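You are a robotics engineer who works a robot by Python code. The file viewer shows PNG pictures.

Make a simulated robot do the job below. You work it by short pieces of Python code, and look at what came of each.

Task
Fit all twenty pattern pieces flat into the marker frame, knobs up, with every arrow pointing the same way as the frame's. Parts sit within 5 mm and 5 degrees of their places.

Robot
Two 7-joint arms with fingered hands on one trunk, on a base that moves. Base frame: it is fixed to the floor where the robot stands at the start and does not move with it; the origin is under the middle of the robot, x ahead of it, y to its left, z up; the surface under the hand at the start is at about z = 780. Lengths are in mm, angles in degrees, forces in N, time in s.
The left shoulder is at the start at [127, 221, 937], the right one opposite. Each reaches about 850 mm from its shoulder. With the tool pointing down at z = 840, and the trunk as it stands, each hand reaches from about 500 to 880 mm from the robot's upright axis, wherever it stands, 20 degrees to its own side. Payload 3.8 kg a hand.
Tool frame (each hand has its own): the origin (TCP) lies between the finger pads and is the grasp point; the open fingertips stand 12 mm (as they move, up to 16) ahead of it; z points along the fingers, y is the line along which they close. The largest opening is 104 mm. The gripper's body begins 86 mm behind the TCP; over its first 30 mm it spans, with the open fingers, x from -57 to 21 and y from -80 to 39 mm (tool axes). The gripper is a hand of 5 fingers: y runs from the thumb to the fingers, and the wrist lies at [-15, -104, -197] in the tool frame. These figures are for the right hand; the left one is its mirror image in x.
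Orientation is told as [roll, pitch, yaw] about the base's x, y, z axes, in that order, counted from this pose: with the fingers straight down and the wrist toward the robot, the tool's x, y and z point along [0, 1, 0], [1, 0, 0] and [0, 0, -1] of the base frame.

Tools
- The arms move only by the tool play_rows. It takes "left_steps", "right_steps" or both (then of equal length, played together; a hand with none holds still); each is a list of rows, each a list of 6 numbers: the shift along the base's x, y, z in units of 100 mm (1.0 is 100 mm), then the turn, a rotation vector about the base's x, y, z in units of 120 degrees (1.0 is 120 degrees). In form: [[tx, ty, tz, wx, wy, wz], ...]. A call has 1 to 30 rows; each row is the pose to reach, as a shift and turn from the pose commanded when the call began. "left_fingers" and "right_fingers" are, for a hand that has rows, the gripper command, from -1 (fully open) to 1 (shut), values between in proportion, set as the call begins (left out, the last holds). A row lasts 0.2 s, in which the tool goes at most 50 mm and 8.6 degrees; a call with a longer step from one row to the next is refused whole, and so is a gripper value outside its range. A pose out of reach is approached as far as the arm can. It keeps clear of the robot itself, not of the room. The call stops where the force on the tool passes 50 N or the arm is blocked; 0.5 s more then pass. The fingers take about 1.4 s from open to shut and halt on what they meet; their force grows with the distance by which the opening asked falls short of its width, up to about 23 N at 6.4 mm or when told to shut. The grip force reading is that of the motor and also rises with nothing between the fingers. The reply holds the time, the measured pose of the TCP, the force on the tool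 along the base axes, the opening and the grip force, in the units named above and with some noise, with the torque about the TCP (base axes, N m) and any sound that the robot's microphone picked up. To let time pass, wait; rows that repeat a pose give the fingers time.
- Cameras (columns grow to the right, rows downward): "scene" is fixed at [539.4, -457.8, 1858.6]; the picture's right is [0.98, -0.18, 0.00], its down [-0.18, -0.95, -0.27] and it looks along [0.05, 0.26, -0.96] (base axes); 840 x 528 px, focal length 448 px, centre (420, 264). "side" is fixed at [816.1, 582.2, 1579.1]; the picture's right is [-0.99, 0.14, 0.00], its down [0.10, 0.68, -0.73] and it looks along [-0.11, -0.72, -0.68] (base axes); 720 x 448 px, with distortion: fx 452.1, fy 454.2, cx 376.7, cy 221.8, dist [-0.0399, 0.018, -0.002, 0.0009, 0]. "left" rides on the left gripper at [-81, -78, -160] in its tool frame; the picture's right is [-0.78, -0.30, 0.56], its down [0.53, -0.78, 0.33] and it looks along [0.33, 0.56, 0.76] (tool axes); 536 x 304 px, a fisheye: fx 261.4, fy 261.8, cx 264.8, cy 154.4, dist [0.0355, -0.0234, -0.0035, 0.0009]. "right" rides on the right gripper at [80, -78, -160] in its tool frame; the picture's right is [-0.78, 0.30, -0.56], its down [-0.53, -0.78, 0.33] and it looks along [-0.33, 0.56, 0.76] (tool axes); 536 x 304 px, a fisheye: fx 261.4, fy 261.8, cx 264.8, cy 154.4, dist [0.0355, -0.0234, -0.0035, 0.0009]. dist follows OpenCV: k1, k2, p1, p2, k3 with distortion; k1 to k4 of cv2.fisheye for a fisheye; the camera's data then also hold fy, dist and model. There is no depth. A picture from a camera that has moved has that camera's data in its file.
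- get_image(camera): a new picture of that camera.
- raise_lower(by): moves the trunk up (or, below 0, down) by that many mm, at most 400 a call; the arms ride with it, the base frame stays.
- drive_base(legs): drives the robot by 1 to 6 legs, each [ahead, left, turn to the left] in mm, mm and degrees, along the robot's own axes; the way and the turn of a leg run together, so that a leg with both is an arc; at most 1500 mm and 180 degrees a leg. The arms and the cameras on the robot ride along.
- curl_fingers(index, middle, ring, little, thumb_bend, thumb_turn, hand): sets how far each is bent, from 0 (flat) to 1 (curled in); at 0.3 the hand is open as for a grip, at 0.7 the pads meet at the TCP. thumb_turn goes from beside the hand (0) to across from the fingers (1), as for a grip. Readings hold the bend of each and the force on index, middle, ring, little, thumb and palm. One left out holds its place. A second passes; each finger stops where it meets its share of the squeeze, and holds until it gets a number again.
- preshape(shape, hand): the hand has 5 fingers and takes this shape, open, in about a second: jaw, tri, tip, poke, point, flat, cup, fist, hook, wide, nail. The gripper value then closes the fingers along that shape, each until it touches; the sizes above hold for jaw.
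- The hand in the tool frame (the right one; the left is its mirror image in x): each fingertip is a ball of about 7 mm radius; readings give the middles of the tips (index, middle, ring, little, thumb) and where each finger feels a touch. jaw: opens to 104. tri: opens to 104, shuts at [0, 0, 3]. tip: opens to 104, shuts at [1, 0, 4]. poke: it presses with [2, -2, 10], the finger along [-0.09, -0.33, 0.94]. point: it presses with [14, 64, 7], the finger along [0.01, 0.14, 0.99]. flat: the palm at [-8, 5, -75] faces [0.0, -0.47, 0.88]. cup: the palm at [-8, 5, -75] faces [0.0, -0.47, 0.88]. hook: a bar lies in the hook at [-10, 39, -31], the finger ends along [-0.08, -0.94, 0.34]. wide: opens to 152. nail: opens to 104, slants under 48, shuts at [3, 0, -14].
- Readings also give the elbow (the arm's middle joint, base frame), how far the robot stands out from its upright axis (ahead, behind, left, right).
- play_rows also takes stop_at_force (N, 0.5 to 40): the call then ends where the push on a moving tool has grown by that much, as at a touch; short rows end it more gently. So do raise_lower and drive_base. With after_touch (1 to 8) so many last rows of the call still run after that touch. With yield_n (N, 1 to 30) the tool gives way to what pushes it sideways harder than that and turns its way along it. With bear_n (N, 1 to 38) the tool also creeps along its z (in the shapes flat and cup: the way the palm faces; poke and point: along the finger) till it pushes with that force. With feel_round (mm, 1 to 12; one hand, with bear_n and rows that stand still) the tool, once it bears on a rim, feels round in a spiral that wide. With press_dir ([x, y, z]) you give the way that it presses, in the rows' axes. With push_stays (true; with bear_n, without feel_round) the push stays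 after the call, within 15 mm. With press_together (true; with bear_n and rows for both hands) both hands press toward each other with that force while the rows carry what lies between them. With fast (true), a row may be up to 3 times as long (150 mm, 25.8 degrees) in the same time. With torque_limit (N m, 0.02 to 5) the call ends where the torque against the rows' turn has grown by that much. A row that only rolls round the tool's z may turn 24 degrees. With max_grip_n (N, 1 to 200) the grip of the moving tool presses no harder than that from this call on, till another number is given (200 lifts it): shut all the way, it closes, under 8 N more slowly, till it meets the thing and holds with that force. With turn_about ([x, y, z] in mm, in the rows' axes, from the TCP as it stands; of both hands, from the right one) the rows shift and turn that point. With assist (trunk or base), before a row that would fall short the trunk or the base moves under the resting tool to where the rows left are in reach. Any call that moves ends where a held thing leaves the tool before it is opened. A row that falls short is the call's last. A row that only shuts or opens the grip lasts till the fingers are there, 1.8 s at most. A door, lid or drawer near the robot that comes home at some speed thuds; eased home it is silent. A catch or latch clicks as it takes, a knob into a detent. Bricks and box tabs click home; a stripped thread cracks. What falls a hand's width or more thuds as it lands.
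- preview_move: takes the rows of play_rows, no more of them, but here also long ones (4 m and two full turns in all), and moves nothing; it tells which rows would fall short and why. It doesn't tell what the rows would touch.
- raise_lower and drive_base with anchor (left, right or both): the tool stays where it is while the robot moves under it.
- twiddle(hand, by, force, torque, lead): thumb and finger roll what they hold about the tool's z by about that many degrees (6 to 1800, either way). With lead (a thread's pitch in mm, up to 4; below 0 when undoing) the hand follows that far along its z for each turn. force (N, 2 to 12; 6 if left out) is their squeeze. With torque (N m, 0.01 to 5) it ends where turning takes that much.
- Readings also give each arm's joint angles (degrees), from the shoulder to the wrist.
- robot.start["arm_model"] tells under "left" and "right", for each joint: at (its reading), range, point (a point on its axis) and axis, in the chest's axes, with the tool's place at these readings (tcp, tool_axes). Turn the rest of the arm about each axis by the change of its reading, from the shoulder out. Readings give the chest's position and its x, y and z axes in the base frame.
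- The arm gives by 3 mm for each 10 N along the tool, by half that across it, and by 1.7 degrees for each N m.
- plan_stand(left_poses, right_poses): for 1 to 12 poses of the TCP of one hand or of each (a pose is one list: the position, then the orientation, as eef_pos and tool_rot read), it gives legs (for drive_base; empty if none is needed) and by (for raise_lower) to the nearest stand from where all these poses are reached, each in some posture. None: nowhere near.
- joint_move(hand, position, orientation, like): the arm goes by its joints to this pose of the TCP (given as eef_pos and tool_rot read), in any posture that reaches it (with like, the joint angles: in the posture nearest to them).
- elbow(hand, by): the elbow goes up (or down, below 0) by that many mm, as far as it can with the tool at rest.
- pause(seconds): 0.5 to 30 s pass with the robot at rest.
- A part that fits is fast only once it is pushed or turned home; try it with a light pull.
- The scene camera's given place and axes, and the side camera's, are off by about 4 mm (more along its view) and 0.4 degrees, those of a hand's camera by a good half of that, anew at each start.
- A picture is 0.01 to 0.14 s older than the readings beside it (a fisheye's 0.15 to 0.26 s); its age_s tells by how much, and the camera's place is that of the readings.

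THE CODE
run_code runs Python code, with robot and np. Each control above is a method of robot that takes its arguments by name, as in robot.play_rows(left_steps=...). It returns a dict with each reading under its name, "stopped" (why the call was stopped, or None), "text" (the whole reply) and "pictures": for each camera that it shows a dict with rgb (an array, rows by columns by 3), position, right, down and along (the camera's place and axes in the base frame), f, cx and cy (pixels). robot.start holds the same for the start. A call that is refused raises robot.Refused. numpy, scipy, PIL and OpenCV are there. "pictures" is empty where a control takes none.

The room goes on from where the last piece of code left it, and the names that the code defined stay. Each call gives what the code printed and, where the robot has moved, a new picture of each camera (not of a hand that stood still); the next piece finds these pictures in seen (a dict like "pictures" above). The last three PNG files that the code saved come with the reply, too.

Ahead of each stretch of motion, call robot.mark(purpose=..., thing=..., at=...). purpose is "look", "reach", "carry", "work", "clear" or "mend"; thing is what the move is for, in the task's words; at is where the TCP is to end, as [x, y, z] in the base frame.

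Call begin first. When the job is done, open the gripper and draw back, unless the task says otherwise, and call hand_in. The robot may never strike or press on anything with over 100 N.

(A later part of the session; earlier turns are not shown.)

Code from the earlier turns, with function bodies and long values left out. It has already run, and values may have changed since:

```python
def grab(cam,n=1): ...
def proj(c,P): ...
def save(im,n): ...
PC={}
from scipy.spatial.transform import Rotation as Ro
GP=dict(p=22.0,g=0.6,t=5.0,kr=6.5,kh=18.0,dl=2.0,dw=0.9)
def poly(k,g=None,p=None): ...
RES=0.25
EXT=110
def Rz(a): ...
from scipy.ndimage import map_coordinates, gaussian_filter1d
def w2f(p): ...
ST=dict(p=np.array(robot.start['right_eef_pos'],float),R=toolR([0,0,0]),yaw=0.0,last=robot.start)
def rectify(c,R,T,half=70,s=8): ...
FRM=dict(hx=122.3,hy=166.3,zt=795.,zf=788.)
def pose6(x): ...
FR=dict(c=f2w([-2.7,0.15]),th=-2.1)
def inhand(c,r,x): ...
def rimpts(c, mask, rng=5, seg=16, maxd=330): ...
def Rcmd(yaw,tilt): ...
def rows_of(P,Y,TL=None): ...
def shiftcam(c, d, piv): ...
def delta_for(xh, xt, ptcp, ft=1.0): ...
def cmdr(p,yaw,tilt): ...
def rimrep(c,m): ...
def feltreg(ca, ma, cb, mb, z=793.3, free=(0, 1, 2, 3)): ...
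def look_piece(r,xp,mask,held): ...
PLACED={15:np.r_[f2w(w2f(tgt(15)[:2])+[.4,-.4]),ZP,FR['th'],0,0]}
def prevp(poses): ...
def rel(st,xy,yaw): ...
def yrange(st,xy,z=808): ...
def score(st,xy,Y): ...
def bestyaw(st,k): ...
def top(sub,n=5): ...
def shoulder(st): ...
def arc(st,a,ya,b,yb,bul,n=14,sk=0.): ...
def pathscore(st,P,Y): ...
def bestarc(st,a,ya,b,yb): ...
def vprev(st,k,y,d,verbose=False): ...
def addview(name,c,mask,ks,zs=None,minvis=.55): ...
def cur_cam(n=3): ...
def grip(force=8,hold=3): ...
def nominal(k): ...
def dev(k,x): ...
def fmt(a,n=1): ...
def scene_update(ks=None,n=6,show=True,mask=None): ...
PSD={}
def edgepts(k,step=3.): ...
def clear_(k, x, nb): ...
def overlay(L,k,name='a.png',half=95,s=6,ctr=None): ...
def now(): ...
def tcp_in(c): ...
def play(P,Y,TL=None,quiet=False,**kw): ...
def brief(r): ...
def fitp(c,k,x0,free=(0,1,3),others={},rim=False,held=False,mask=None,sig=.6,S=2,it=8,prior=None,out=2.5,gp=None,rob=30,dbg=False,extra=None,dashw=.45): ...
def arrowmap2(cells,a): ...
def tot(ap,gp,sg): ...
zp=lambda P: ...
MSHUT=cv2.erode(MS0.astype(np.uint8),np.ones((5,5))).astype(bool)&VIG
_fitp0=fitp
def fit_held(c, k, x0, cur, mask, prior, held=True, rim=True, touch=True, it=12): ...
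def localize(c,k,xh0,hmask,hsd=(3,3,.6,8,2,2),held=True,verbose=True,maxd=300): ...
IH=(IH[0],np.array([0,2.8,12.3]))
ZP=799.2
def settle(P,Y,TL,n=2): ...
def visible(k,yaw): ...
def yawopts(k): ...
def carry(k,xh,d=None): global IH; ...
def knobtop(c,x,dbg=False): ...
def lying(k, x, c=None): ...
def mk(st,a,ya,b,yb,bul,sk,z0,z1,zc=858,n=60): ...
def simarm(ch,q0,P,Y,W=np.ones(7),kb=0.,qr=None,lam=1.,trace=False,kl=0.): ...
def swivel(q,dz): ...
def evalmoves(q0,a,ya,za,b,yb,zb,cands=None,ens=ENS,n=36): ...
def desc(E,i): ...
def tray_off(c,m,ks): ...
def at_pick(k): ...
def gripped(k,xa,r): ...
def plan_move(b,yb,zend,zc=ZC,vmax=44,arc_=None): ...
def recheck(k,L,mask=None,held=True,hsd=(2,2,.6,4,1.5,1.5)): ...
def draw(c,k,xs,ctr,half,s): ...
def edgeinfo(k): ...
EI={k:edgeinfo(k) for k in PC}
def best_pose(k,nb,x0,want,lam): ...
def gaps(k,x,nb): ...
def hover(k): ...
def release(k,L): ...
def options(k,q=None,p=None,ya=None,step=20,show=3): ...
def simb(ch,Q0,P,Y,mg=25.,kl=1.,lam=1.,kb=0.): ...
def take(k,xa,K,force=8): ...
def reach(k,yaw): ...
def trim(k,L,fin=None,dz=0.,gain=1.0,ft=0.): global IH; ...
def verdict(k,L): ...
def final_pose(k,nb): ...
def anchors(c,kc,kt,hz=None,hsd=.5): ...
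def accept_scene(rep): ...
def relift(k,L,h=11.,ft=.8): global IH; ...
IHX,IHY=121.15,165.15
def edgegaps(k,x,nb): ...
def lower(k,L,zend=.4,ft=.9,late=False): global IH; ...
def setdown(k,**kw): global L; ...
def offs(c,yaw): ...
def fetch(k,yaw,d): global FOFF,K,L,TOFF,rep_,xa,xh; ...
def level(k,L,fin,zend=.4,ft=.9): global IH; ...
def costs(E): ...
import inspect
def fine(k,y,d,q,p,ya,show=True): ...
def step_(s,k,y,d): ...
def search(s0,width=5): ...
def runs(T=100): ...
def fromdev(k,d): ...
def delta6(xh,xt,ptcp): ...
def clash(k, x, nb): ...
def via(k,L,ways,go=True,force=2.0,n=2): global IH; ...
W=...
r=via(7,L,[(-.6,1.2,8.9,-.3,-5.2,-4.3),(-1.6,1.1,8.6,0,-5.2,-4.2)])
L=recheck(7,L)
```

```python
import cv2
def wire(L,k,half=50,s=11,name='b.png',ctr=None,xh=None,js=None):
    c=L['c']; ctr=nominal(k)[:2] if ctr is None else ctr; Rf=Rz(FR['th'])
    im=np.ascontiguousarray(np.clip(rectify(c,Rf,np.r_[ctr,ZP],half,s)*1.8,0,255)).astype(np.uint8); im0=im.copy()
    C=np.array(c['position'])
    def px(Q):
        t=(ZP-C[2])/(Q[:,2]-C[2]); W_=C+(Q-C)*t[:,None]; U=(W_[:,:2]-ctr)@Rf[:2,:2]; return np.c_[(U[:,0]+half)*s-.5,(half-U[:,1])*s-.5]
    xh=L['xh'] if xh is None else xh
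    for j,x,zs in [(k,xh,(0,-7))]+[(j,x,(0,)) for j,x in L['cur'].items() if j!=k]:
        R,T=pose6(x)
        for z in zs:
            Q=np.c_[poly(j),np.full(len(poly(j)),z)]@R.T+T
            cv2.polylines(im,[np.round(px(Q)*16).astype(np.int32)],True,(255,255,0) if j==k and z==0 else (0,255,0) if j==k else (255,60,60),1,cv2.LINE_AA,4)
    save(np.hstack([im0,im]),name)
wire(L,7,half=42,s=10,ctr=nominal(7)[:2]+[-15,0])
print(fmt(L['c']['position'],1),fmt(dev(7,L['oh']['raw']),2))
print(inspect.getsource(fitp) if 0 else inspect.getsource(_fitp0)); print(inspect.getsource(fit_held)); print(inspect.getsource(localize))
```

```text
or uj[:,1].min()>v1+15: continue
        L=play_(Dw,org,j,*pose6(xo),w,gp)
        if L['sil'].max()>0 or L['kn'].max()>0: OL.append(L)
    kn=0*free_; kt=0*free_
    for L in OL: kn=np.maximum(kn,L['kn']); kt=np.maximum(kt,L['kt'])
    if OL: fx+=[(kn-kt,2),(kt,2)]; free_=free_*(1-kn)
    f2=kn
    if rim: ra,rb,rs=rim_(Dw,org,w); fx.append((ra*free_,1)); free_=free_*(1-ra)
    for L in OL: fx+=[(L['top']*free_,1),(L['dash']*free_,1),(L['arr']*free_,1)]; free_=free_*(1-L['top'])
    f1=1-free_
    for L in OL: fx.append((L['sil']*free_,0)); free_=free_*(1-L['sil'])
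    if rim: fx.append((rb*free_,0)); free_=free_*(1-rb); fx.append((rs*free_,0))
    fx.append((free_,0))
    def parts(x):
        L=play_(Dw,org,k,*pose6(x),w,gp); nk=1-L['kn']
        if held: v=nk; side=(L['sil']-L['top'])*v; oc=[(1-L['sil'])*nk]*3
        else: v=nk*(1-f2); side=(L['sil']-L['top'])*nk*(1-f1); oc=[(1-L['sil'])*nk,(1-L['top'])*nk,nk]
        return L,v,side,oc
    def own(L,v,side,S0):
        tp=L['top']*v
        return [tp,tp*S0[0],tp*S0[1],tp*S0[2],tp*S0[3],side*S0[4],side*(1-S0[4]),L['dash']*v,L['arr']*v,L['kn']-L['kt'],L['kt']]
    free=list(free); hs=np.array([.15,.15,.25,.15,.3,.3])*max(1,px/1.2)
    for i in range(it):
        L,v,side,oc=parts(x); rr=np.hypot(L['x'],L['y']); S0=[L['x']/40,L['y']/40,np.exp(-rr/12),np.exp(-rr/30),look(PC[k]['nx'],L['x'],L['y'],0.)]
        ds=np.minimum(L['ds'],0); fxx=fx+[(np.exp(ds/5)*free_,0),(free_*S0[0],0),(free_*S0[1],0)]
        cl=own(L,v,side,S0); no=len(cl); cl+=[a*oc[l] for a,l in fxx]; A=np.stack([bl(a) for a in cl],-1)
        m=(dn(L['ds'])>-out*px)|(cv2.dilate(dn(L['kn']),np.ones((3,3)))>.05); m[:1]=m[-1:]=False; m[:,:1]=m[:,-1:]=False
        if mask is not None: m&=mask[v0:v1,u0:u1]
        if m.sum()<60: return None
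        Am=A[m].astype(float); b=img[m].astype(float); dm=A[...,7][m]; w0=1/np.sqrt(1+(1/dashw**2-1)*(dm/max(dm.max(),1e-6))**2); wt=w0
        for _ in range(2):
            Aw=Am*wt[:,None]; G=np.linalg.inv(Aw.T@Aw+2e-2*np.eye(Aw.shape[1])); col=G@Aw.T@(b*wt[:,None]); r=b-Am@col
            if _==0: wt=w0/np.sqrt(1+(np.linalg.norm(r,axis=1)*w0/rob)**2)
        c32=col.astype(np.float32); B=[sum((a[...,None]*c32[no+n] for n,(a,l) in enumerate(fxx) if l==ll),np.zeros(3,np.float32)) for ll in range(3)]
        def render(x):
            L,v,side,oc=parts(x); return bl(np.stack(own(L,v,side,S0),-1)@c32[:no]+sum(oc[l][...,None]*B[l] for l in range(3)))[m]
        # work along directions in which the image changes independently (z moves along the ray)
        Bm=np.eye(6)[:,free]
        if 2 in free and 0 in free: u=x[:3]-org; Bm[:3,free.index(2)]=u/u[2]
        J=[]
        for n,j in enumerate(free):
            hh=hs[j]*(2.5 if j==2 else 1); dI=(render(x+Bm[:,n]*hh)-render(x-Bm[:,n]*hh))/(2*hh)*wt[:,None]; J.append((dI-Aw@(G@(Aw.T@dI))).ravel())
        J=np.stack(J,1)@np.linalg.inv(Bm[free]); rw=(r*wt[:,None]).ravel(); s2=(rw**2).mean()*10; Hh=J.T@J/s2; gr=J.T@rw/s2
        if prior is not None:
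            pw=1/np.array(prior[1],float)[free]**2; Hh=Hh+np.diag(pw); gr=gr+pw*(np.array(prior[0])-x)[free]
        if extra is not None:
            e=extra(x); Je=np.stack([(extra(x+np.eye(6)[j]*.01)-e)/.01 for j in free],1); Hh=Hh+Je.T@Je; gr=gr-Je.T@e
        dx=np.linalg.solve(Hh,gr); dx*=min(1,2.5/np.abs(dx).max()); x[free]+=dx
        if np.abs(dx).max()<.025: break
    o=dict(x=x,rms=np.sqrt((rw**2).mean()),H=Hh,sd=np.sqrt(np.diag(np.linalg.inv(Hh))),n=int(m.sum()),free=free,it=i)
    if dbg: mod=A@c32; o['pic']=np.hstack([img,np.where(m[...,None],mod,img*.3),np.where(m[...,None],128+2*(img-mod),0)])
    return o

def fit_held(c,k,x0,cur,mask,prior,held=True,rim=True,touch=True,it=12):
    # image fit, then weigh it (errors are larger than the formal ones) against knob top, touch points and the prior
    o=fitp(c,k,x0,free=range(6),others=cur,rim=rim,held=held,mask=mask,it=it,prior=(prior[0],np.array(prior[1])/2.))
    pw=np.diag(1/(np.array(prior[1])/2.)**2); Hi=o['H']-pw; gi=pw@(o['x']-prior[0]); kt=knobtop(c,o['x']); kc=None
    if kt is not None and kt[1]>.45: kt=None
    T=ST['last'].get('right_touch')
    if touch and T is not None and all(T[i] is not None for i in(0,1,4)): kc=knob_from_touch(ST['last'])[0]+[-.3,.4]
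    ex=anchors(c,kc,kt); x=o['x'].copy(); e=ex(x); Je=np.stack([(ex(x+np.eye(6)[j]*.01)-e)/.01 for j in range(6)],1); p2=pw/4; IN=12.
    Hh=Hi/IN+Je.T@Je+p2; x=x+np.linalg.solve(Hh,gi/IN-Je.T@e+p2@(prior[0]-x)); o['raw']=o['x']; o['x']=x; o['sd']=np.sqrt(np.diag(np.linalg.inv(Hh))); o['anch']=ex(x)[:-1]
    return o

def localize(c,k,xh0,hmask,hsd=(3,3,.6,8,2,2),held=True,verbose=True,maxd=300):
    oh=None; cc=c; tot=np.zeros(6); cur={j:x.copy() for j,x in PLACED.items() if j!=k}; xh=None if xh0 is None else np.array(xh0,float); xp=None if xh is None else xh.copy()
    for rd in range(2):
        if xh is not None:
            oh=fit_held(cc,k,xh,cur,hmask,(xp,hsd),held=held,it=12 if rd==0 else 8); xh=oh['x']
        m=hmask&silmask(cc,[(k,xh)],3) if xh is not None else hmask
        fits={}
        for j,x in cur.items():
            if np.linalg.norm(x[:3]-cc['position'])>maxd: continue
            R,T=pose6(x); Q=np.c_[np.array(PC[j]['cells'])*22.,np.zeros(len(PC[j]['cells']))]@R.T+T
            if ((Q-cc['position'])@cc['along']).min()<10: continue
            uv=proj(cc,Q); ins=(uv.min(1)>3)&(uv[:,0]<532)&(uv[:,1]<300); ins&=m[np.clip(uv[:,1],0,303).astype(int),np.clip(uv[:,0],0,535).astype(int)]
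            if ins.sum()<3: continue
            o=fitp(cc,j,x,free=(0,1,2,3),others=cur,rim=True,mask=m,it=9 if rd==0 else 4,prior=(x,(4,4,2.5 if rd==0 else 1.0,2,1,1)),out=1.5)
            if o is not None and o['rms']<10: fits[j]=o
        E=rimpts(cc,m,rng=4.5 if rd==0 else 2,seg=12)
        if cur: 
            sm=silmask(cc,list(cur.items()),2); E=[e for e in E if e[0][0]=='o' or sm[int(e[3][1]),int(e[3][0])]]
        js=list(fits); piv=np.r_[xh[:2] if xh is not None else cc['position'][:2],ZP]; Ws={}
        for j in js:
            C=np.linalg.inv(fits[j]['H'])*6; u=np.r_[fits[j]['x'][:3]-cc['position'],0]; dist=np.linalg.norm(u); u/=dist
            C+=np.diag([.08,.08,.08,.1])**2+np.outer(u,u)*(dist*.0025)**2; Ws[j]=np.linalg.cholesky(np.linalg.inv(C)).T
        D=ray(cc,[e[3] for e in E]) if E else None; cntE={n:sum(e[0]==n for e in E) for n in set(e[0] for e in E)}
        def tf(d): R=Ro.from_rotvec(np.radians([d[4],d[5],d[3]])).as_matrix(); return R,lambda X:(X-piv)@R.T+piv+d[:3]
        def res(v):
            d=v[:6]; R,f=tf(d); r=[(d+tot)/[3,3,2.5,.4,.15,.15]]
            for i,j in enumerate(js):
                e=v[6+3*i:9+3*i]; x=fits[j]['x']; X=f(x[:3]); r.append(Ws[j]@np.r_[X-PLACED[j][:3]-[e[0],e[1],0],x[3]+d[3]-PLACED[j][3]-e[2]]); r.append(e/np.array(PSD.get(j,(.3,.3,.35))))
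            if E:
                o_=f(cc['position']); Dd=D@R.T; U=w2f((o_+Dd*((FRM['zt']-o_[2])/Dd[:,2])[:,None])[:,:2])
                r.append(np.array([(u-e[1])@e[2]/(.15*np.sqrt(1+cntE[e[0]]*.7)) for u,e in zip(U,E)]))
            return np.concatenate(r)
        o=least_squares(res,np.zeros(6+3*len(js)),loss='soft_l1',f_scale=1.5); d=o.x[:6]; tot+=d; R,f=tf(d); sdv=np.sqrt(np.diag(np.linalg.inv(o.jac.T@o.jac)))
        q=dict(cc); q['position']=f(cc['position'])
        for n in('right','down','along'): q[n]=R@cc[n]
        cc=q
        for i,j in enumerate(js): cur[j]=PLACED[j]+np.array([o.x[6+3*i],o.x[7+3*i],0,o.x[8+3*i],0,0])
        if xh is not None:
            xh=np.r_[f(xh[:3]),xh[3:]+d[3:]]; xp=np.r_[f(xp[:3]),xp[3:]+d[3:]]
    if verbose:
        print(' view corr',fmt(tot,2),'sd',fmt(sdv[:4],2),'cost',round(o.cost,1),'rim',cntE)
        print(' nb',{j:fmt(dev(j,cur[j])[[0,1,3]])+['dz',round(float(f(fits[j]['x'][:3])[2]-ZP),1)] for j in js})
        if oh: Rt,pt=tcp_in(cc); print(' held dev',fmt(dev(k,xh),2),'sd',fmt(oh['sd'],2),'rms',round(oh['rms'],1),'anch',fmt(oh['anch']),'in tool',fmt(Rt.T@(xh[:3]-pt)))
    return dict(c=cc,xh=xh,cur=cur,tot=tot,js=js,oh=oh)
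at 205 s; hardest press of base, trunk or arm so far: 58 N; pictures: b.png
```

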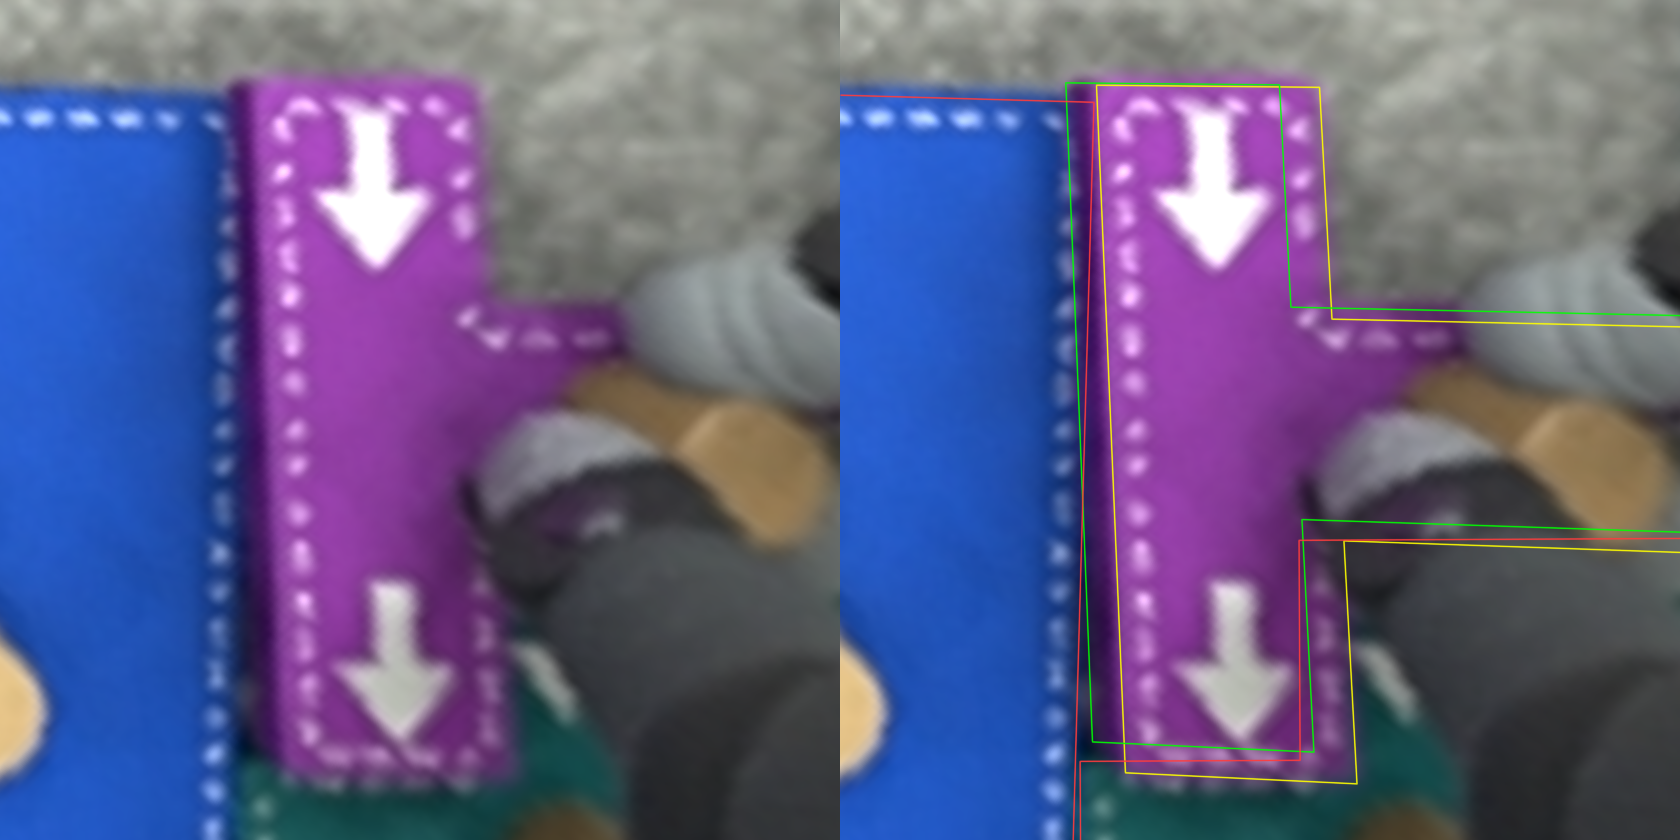

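```python
c=L['c']; print('cam',fmt(c['position'],1),'raw',fmt(dev(7,L['oh']['raw']),2))
for st in ([0,0,0,0,0,0],[-1.5,0,3,0,2,2]):
    o=fitp(c,7,L['xh']+st,free=range(6),others=L['cur'],rim=True,held=True,mask=MSHUT,it=20,prior=(L['xh']+st,(8,8,8,8,8,8)))
    print(fmt(dev(7,o['x']),2),fmt(o['sd'],2),round(o['rms'],2),knobtop(c,o['x']))
print(GP)
cc=grab('right',8); uv=proj(c,np.array([fromdev(7,(-32,32,3,0,0,0))[:3]]))[0]; print(uv)
u,v=int(uv[0]),int(uv[1]); crop=cc['rgb'][v-25:v+75,u-30:u+90]
save(cv2.resize(np.clip(crop*1.8,0,255).astype(np.uint8),None,fx=11,fy=11,interpolation=cv2.INTER_CUBIC),'b.png')
```

```text
cam [522.1, -433.4, 968.8] raw [-1.46, 1.39, 9.91, -0.07, -5.29, -6.05]
[-2.08, 1.83, 11.21, 0.5, -4.21, -6.9] [0.2, 0.16, 0.33, 0.23, 0.48, 0.42] 5.65 (array([263.05056637, 193.43213709]), np.float64(0.5651964514516314), 15)
[-2.11, 1.86, 11.26, 0.54, -4.11, -6.85] [0.2, 0.16, 0.34, 0.23, 0.48, 0.41] 5.65 (array([263.08773144, 193.35978193]), np.float64(0.4833975329759407), 15)
{'p': 22.0, 'g': 0.7222859669674754, 't': 7.0, 'kr': 6.25, 'kh': 15.487441698656912, 'dl': 2.0516023578824396, 'dw': 0.7}
[199.92518437 189.294905  ]
at 205 s; hardest press of base, trunk or arm so far: 58 N; pictures: b.png
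```

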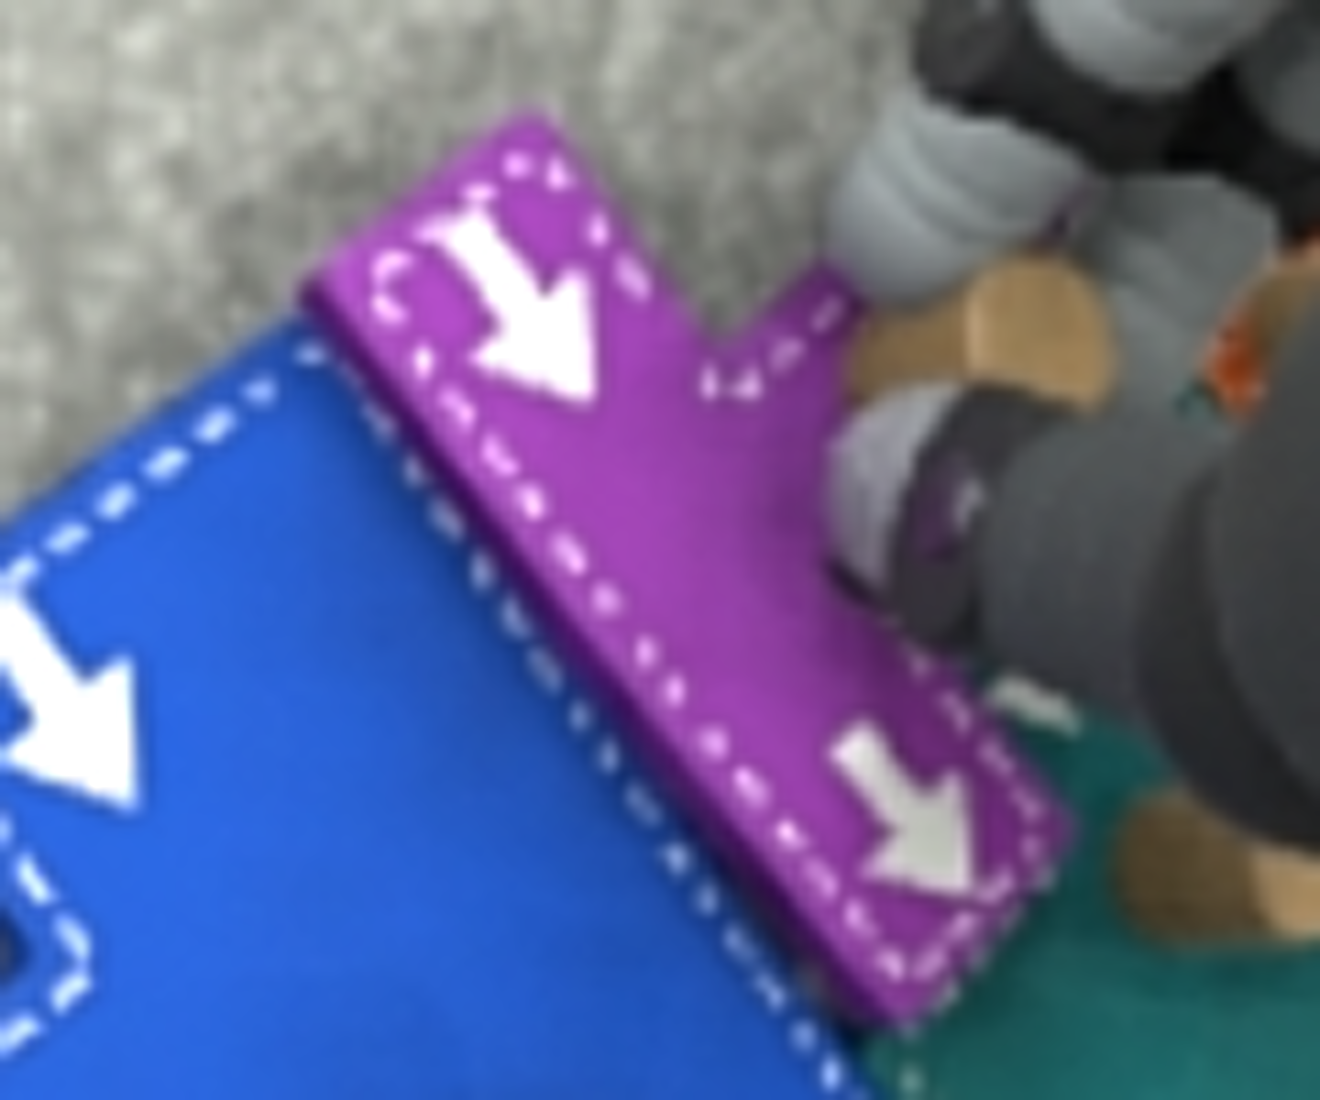

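```python
d0=dev(7,L['xh'])
r=via(7,L,[tuple(d0+[1.6,0,0,0,0,0]),tuple(d0+[2.5,0,-.7,0,0,0]),tuple(d0+[2.5,0,-2.4,0,0,0])]); L=recheck(7,L,hsd=(2,2,1.2,4,2.5,2.5)); print(clash(7,L['xh'],L['cur']),fmt(dev(7,L['oh']['raw']),2))
wire(L,7,half=42,s=10,ctr=nominal(7)[:2]+[-15,0])
```

```text
(np.float64(0.22274224843874757), np.float64(1.2946454110187204), np.float64(9.596787078962734), np.float64(-0.11957268817729982), np.float64(-5.32263667535843), np.float64(-5.49701385394346)) ('deep 3.4', {13: 0.6})
   (np.float64(1.1227422484387475), np.float64(1.2946454110187204), np.float64(8.896787078962735), np.float64(-0.11957268817729982), np.float64(-5.32263667535843), np.float64(-5.49701385394346)) ('deep 4.1', {13: 1.5})
   (np.float64(1.1227422484387475), np.float64(1.2946454110187204), np.float64(7.196787078962734), np.float64(-0.11957268817729982), np.float64(-5.32263667535843), np.float64(-5.49701385394346)) ('deep 5.8', {13: 1.5, 18: -0.0})
every row is in reach
right fingertips at the last pose, as now bent (base frame): [[644.0, -479.0, 815.0], [652.0, -494.0, 816.0], [639.0, -508.0, 887.0], [643.0, -519.0, 893.0], [631.0, -493.0, 816.
t 206.4 stop None read-cmd [-1.3, -3.1, 0.1] F [0.8, -1.5, -0.2] w 0.8 ff [6.3, 7.4, 8.3] q [119.0, 137.0, -74.0, 69.0, 112.0, -82.0, -63.0] elz 930.0 []
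 view corr [0.86, -0.77, 0.08, -0.33, 0.14, -0.2] sd [0.13, 0.15, 0.13, 0.06] cost 9.3 rim {'+y': 17, 'o+x': 12, '-x': 4, 'o+y': 18, '+x': 3}
 nb {12: [0.4, -0.1, 0.3, 'dz', -0.6], 13: [0.6, -0.1, -1.6, 'dz', -0.2], 18: [-0.7, -0.9, 0.4, 'dz', 0.2], 10: [-0.2, -0.0, 0.3, 'dz', -0.4], 6: [0.3, 1.2, 0.3, 'dz', -1.0]}
 held dev [1.1, 1.27, 7.96, -0.79, -4.03, -5.5] sd [0.46, 0.38, 0.71, 0.61, 1.18, 1.2] rms 5.4 anch [-0.3, 0.3] in tool [-1.3, 4.9, 13.4]
 gaps {'-y': 2.9, '+x': -0.6, '+y': 2.3, '-x': 0.8}
('deep 4.3', {13: 1.8, 18: 3.7}) [0.85, 1.43, 8.32, -0.57, -3.58, -5.48]
at 206 s; hardest press of base, trunk or arm so far: 58 N; pictures: scene, side, b.png
```

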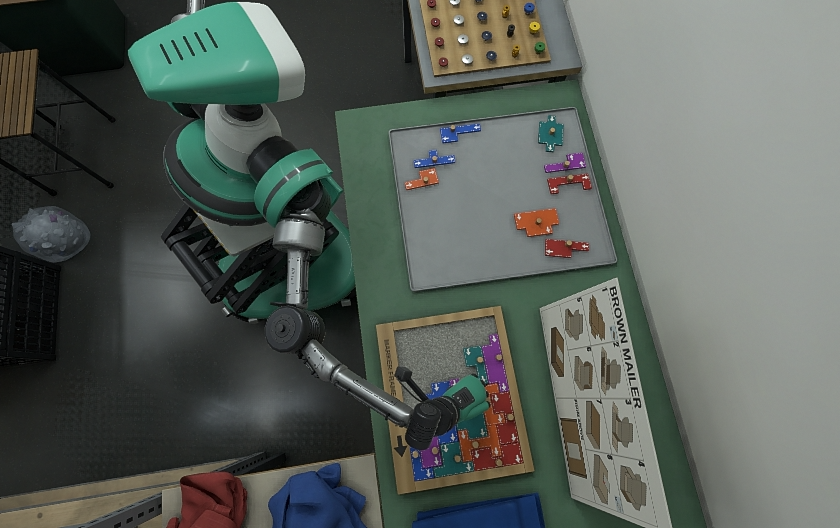

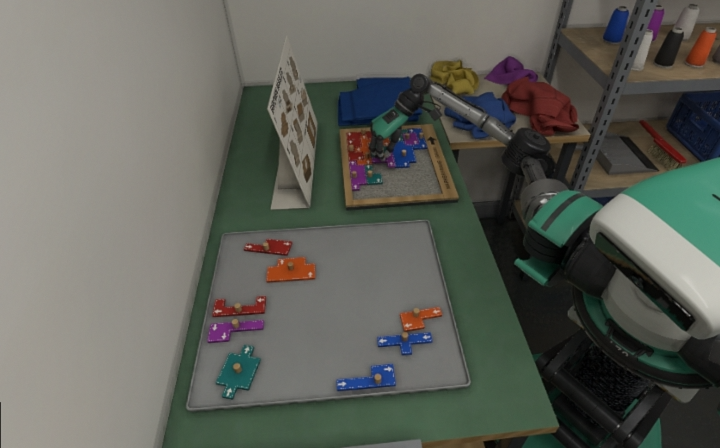

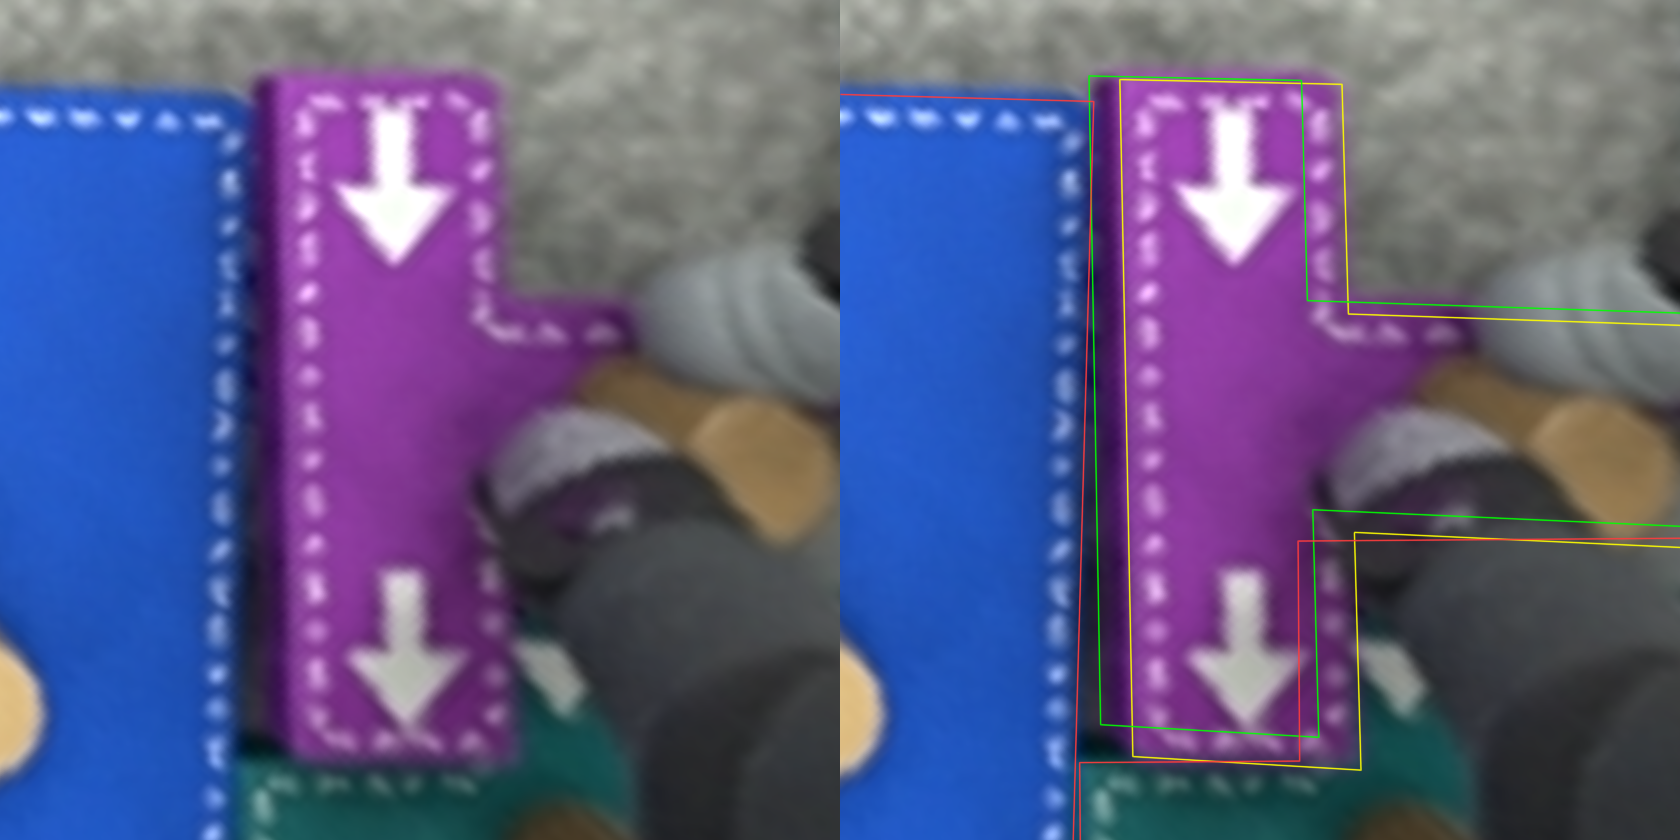

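```python
d0=dev(7,L['xh'])
r=via(7,L,[tuple(np.round(d0+[-1.2,0,0,.2,0,0],2)),tuple(np.round(d0+[-2.8,0,-.1,.5,0,0],2))]); L=recheck(7,L,hsd=(2,2,1.2,4,2.5,2.5)); print(clash(7,L['xh'],L['cur']),fmt(dev(7,L['oh']['raw']),2))
wire(L,7,half=42,s=10,ctr=nominal(7)[:2]+[-15,0])
```

```text
(np.float64(-0.1), np.float64(1.27), np.float64(7.96), np.float64(-0.59), np.float64(-4.03), np.float64(-5.5)) ('deep 4.3', {13: 0.5, 18: 3.6})
   (np.float64(-1.7), np.float64(1.27), np.float64(7.86), np.float64(-0.29), np.float64(-4.03), np.float64(-5.5)) ('deep 4.4', {13: -1.2, 18: 3.4})
every row is in reach
right fingertips at the last pose, as now bent (base frame): [[641.0, -479.0, 815.0], [650.0, -494.0, 816.0], [636.0, -508.0, 887.0], [641.0, -518.0, 893.0], [628.0, -493.0, 816.
t 207.4 stop None read-cmd [-1.2, -0.8, -1.1] F [0.5, 0.4, 0.1] w 2.4 ff [5.7, 7.5, 8.2] q [119.0, 138.0, -74.0, 69.0, 112.0, -83.0, -64.0] elz 929.6 []
 view corr [0.62, -0.07, -0.63, -0.04, 0.23, -0.02] sd [0.15, 0.16, 0.13, 0.07] cost 23.5 rim {'+y': 17, 'o+x': 12, '-x': 5, 'o+y': 19, '+x': 3}
 nb {12: [0.5, -0.1, 0.3, 'dz', -0.6], 13: [-1.4, -0.2, 0.2, 'dz', -0.2], 18: [-0.6, -0.7, 0.2, 'dz', 0.5], 10: [-0.3, 0.1, 0.3, 'dz', -0.5], 6: [0.4, 1.2, 0.3, 'dz', -1.0]}
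 held dev [-2.59, 2.33, 7.84, -0.26, -2.61, -5.23] sd [0.45, 0.37, 0.71, 0.6, 1.13, 1.2] rms 5.8 anch [-0.2, 1.1] in tool [-0.7, 4.5, 12.6]
 gaps {'-y': 3.0, '+x': 3.1, '+y': 3.6, '-x': 0.1}
('deep 3.5', {13: 0.8}) [-2.62, 2.39, 7.86, -0.16, -2.41, -5.14]
at 207 s; hardest press of base, trunk or arm so far: 58 N; pictures: scene, right, side, b.png
```

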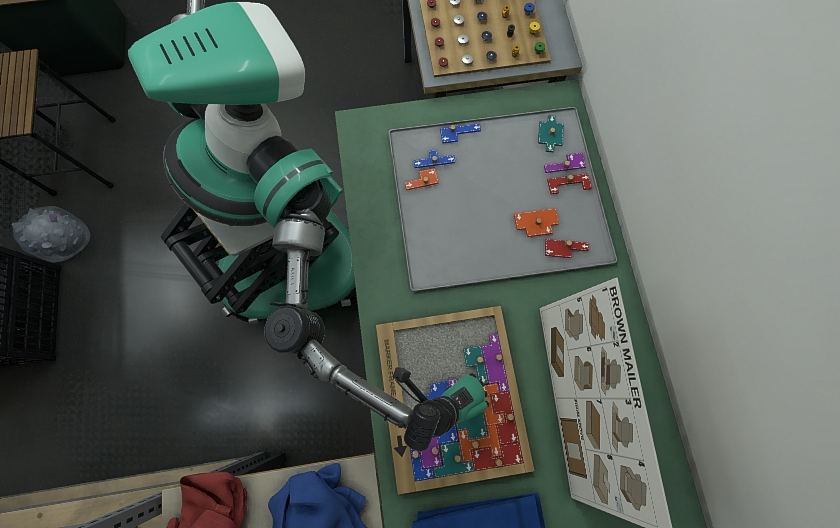

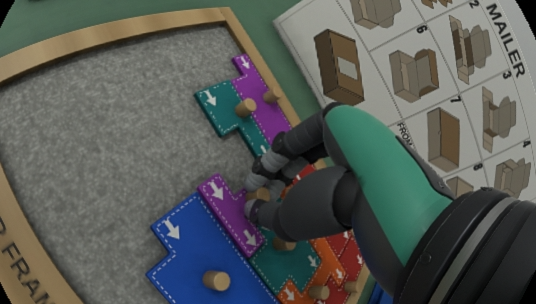

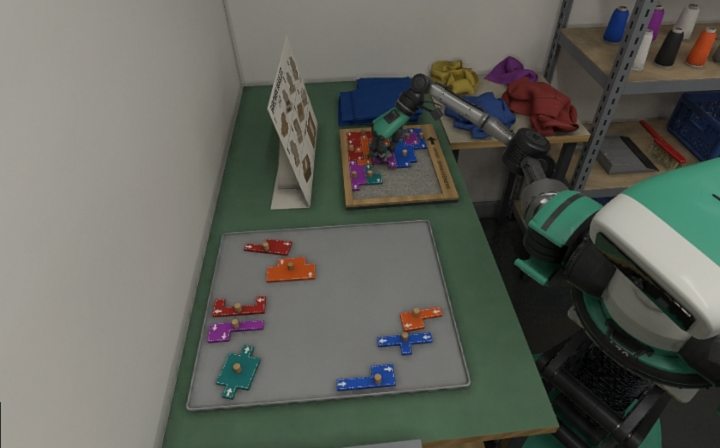

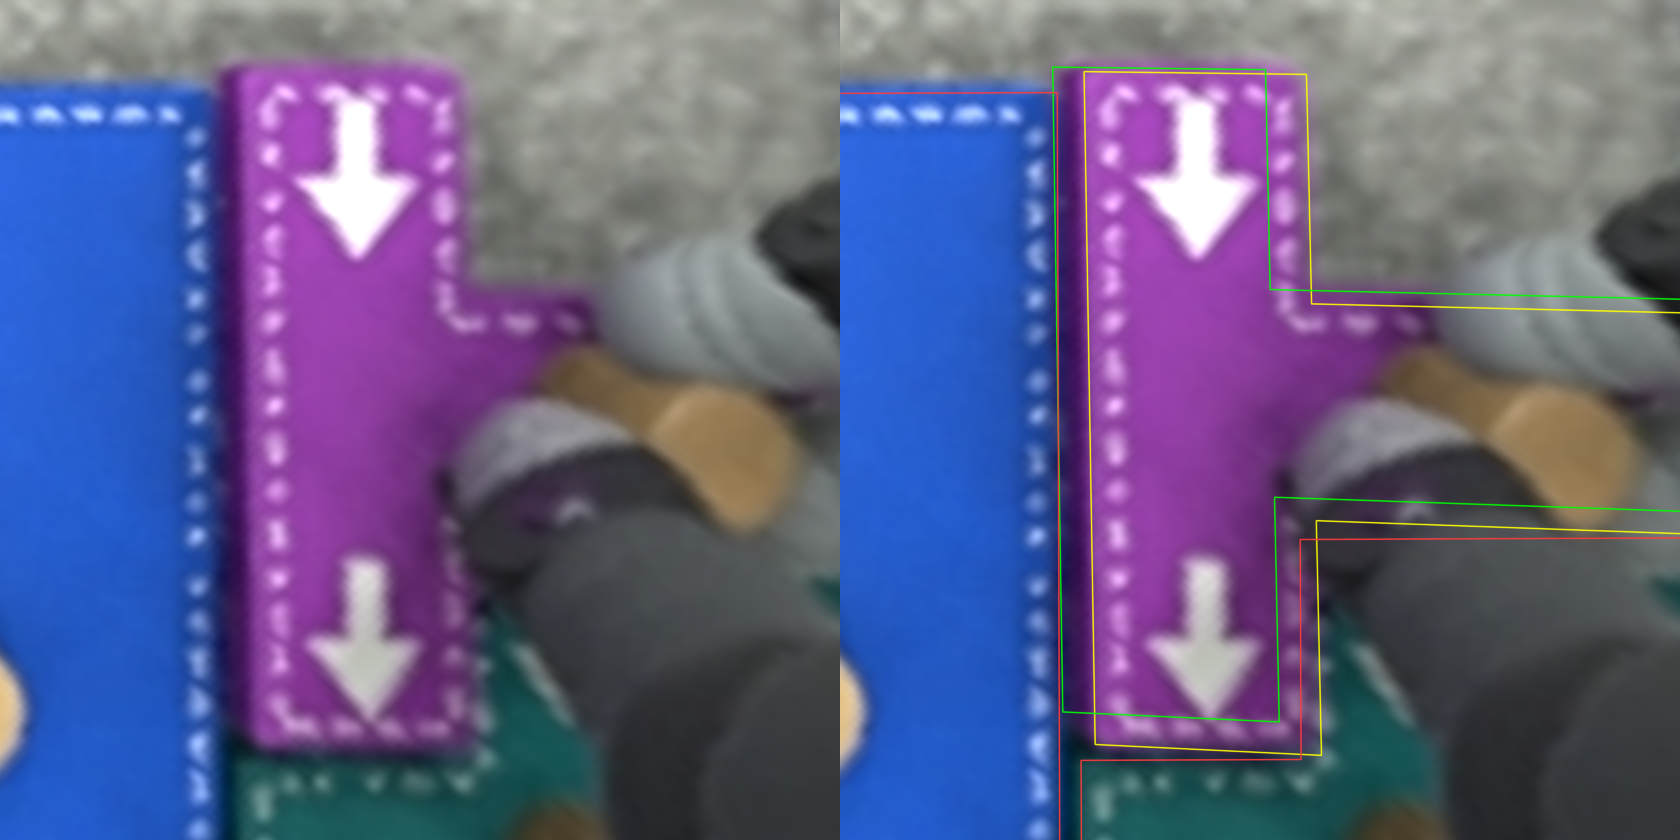

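```python
PLACED[13]=L['cur'][13].copy(); print(PSD, FRM)
old=PSD.get(13); PSD[13]=(.8,.5,.8)
L=recheck(7,L,hsd=(2,2,1.2,4,2.5,2.5)); PLACED[13]=L['cur'][13].copy()
if old is None: PSD.pop(13)
else: PSD[13]=old
dr=best_pose(7,L['cur'],nominal(7),2.5,.1); print(fmt(dev(7,dr),2),gaps(7,dr,L['cur']))
```

```text
{} {'hx': 121.7, 'hy': 165.7, 'zt': 799.0, 'zf': 792.3}
 view corr [0.57, -0.17, -0.61, -0.01, 0.27, -0.01] sd [0.14, 0.16, 0.14, 0.07] cost 8.9 rim {'+y': 17, 'o+x': 12, '-x': 5, 'o+y': 19, '+x': 3}
 nb {12: [0.4, -0.1, 0.3, 'dz', -0.7], 13: [-1.4, -0.4, 0.3, 'dz', -0.2], 18: [-0.6, -0.8, 0.2, 'dz', 0.5], 10: [-0.3, 0.0, 0.3, 'dz', -0.5], 6: [0.3, 1.2, 0.3, 'dz', -0.9]}
 held dev [-2.58, 2.17, 7.79, -0.28, -2.65, -5.34] sd [0.44, 0.36, 0.69, 0.58, 1.1, 1.18] rms 5.8 anch [-0.3, 1.1, 0.3, -0.5] in tool [-0.8, 4.6, 12.7]
 gaps {'-y': 3.1, '+x': 3.1, '+y': 3.7, '-x': 0.1}
[-1.13, 0.23, 0.0, 0.26, 0.0, 0.0] {'-y': 2.5, '+x': 1.7, '+y': 4.7, '-x': 1.8}
at 207 s; hardest press of base, trunk or arm so far: 58 N; pictures: none, as the robot has not moved
```

```python
r=via(7,L,[(-1.8,1.7,7.6,-.1,-2.4,-4.8),(-1.1,1.1,6.9,.1,-1.7,-3.5),(-.9,.7,5.8,.2,-.9,-1.9),(-.8,.5,4.6,.2,-.3,-.6)]); L=recheck(7,L,hsd=(2,2,1.2,4,2.5,2.5)); print(clash(7,L['xh'],L['cur']),fmt(dev(7,L['oh']['raw']),2))
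wire(L,7,half=42,s=10,ctr=nominal(7)[:2]+[-15,0])
```

```text
(-1.8, 1.7, 7.6, -0.1, -2.4, -4.8) ('deep 3.4', {13: 1.6, 18: 1.9})
   (-1.1, 1.1, 6.9, 0.1, -1.7, -3.5) ('deep 3.0', {13: 2.3, 18: 1.3})
   (-0.9, 0.7, 5.8, 0.2, -0.9, -1.9) ('deep 2.8', {13: 2.3, 18: 1.3, 1: 1.3, 6: 2.7})
   (-0.8, 0.5, 4.6, 0.2, -0.3, -0.6) ('deep 2.9', {13: 2.2, 18: 1.4, 1: 1.3, 6: 2.8})
every row is in reach
right fingertips at the last pose, as now bent (base frame): [[643.0, -480.0, 813.0], [651.0, -496.0, 813.0], [645.0, -513.0, 883.0], [650.0, -524.0, 888.0], [630.0, -495.0, 814.
t 208.8 stop None read-cmd [-2.0, -1.2, -1.0] F [-0.1, 0.5, 0.2] w 3.0 ff [5.7, 7.3, 8.3] q [116.0, 133.0, -74.0, 62.0, 112.0, -87.0, -63.0] elz 939.5 []
 view corr [0.17, 0.03, 0.32, -0.08, 0.03, 0.0] sd [0.13, 0.14, 0.14, 0.06] cost 6.8 rim {'+y': 18, 'o+x': 12, '-x': 6, 'o+y': 16, '+x': 3}
 nb {12: [0.5, -0.2, 0.3, 'dz', -0.9], 13: [-1.5, -0.4, 0.5, 'dz', -0.4], 18: [-0.6, -0.9, 0.3, 'dz', -0.1], 10: [-0.2, -0.0, 0.2, 'dz', -0.5], 6: [0.4, 1.1, 0.3, 'dz', -0.7]}
 held dev [-1.51, 0.52, 5.98, 5.64, -0.75, -0.52] sd [0.42, 0.35, 0.75, 0.5, 1.02, 1.21] rms 5.6 anch [-0.9, 0.6, 0.7, -0.3] in tool [-0.9, 4.2, 12.2]
 gaps {'-y': 0.3, '+x': -0.7, '+y': 1.9, '-x': -0.8}
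('deep 1.7', {13: -1.0, 18: -1.0, 1: 1.4}) [-1.5, 0.53, 6.0, 5.69, -0.6, -0.48]
at 209 s; hardest press of base, trunk or arm so far: 58 N; pictures: scene, right, side, b.png
```

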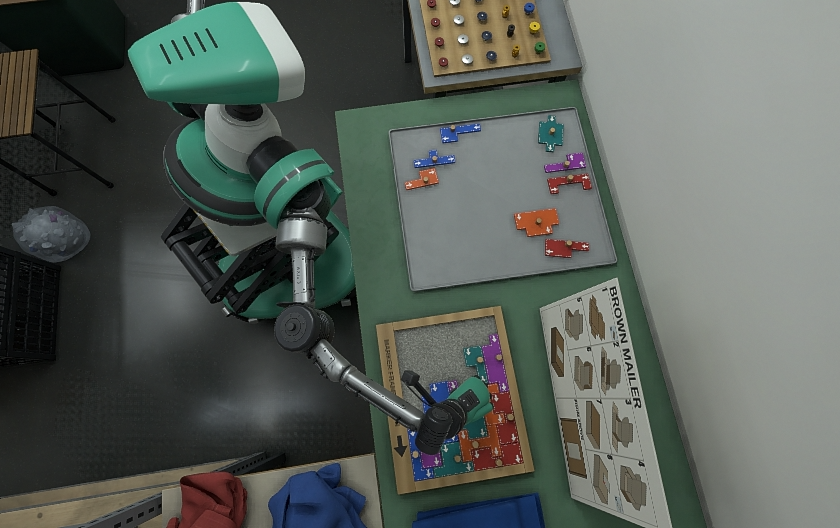

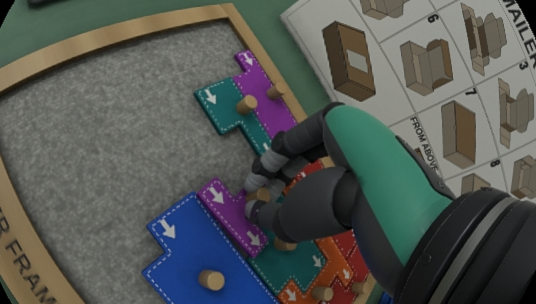

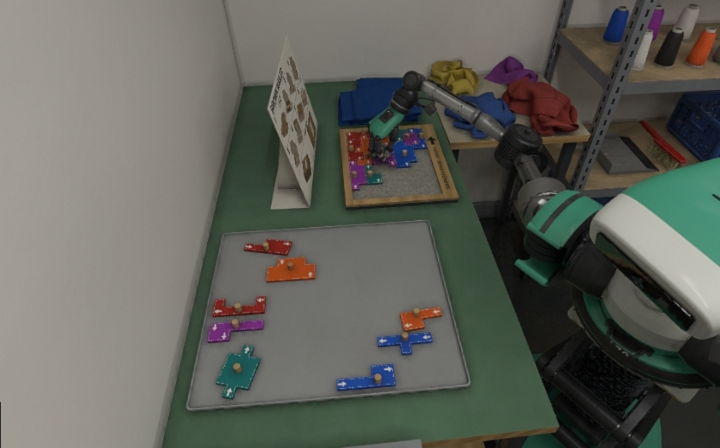

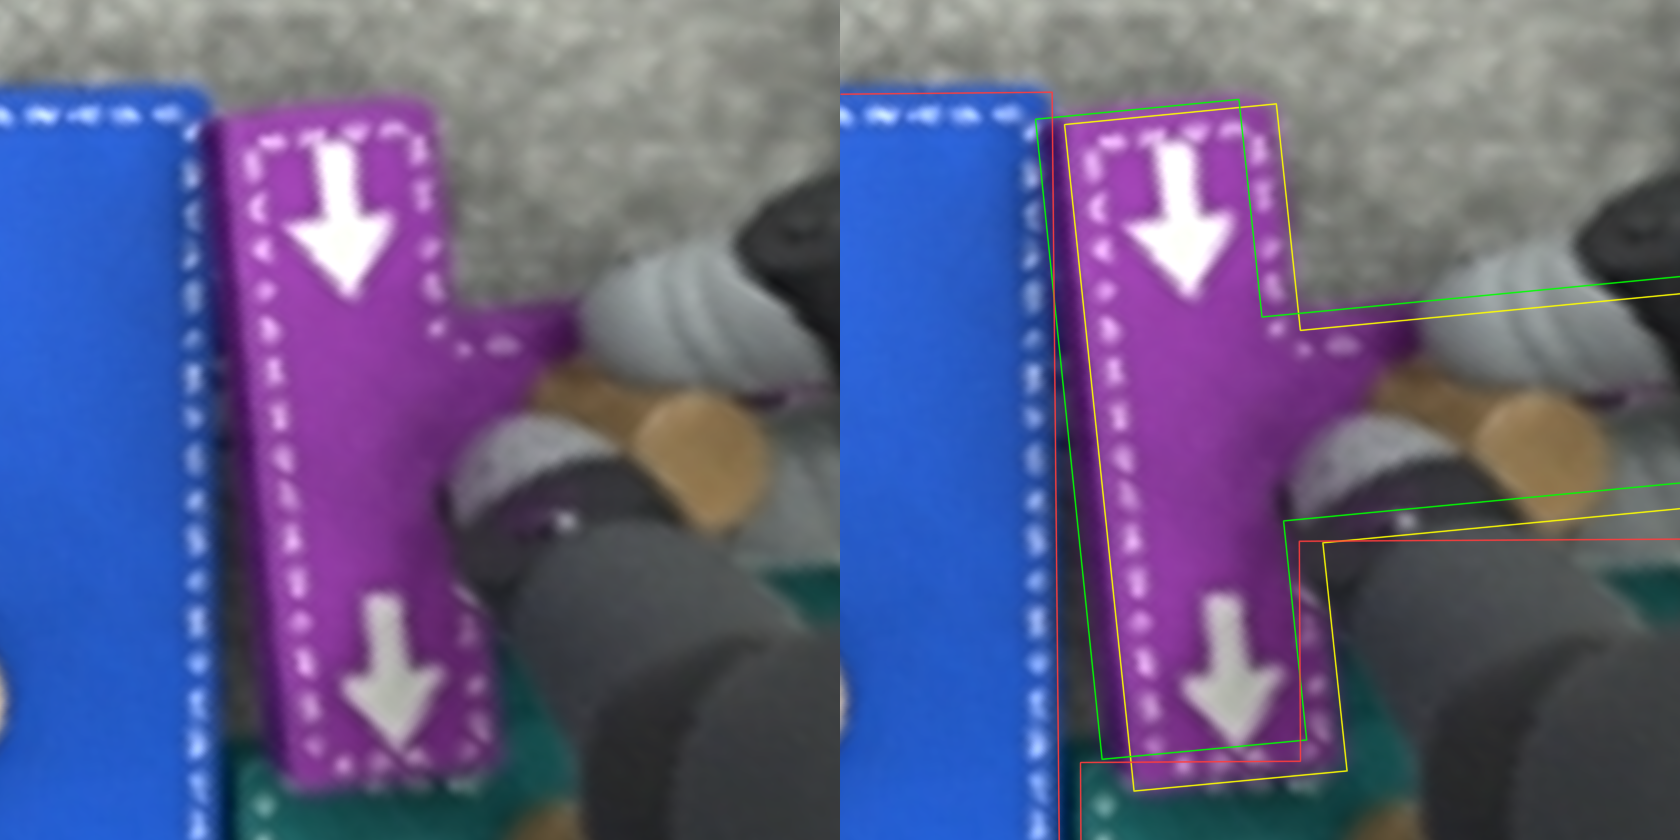

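```python
r=via(7,L,[(-1.4,.6,7.3,4.6,-.7,-.5),(-1.1,.7,7.6,2.0,-.5,-.4),(-.9,.7,7.2,.2,-.4,-.3),(-.9,.7,5.8,.1,-.3,-.2),(-.9,.6,4.3,.1,-.2,-.1),(-.8,.5,3.0,.1,-.2,-.1)]); L=recheck(7,L,hsd=(2,2,1.2,5,2.5,2.5)); print(clash(7,L['xh'],L['cur']),fmt(dev(7,L['oh']['raw']),2))
wire(L,7,half=42,s=10,ctr=nominal(7)[:2]+[-15,0]); print(r['right_fingertips'],r['right_touch'])
```

```text
(-1.4, 0.6, 7.3, 4.6, -0.7, -0.5) ('deep 0.4', {13: -0.3})
   (-1.1, 0.7, 7.6, 2.0, -0.5, -0.4) ('deep -0.1', {13: 1.3})
   (-0.9, 0.7, 7.2, 0.2, -0.4, -0.3) ('deep 0.2', {13: 2.1, 18: 1.5})
   (-0.9, 0.7, 5.8, 0.1, -0.3, -0.2) ('deep 1.5', {13: 2.1, 18: 1.5, 1: 1.4, 6: 3.0})
   (-0.9, 0.6, 4.3, 0.1, -0.2, -0.1) ('deep 2.9', {13: 2.1, 18: 1.5, 1: 1.4, 6: 3.0})
   (-0.8, 0.5, 3.0, 0.1, -0.2, -0.1) ('deep 4.2', {13: 2.2, 18: 1.4, 1: 1.3, 6: 2.9})
every row is in reach
right fingertips at the last pose, as now bent (base frame): [[645.0, -480.0, 810.0], [651.0, -497.0, 810.0], [644.0, -514.0, 880.0], [648.0, -525.0, 885.0], [631.0, -495.0, 811.
t 210.6 stop None read-cmd [-1.9, -2.3, -0.9] F [-0.5, 0.3, -0.4] w 2.4 ff [5.2, 6.7, 8.4] q [116.0, 135.0, -75.0, 66.0, 111.0, -83.0, -57.0] elz 939.4 []
 view corr [0.72, -0.43, -0.36, -0.24, -0.11, 0.16] sd [0.13, 0.14, 0.14, 0.06] cost 6.8 rim {'+y': 16, 'o+x': 12, '-x': 4, 'o+y': 12, '+x': 3}
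 nb {12: [0.4, 0.0, 0.2, 'dz', -0.8], 13: [-1.5, -0.4, 0.6, 'dz', -0.4], 18: [-0.6, -0.8, 0.4, 'dz', -0.5], 10: [-0.2, -0.0, 0.3, 'dz', -0.4], 6: [0.4, 1.1, 0.2, 'dz', -0.8]}
 held dev [-0.22, 0.62, 2.14, -1.71, 0.5, 0.53] sd [0.37, 0.36, 0.73, 0.47, 0.97, 1.08] rms 5.8 anch [0.4, 0.1, 0.9, -0.2] in tool [-0.3, 4.4, 12.4]
 gaps {'-y': 1.8, '+x': 0.6, '+y': 3.5, '-x': 1.8}
('deep 5.3', {13: 1.6, 18: 1.3, 1: 0.5, 6: 2.8}) [-0.49, 0.87, 2.67, -1.42, 1.13, 0.76]
[[8.9, 8.8, 2.7], [-9.1, 10.5, 3.9], [-25.0, -4.8, -64.6], [-36.2, -5.6, -69.4], [-0.4, -9.0, 2.9]] [[3.7, 7.7, 4.0], [-5.4, 7.7, 5.1], None, None, [-0.2, -3.6, 3.2]]
at 211 s; hardest press of base, trunk or arm so far: 58 N; pictures: scene, right, side, b.png
```

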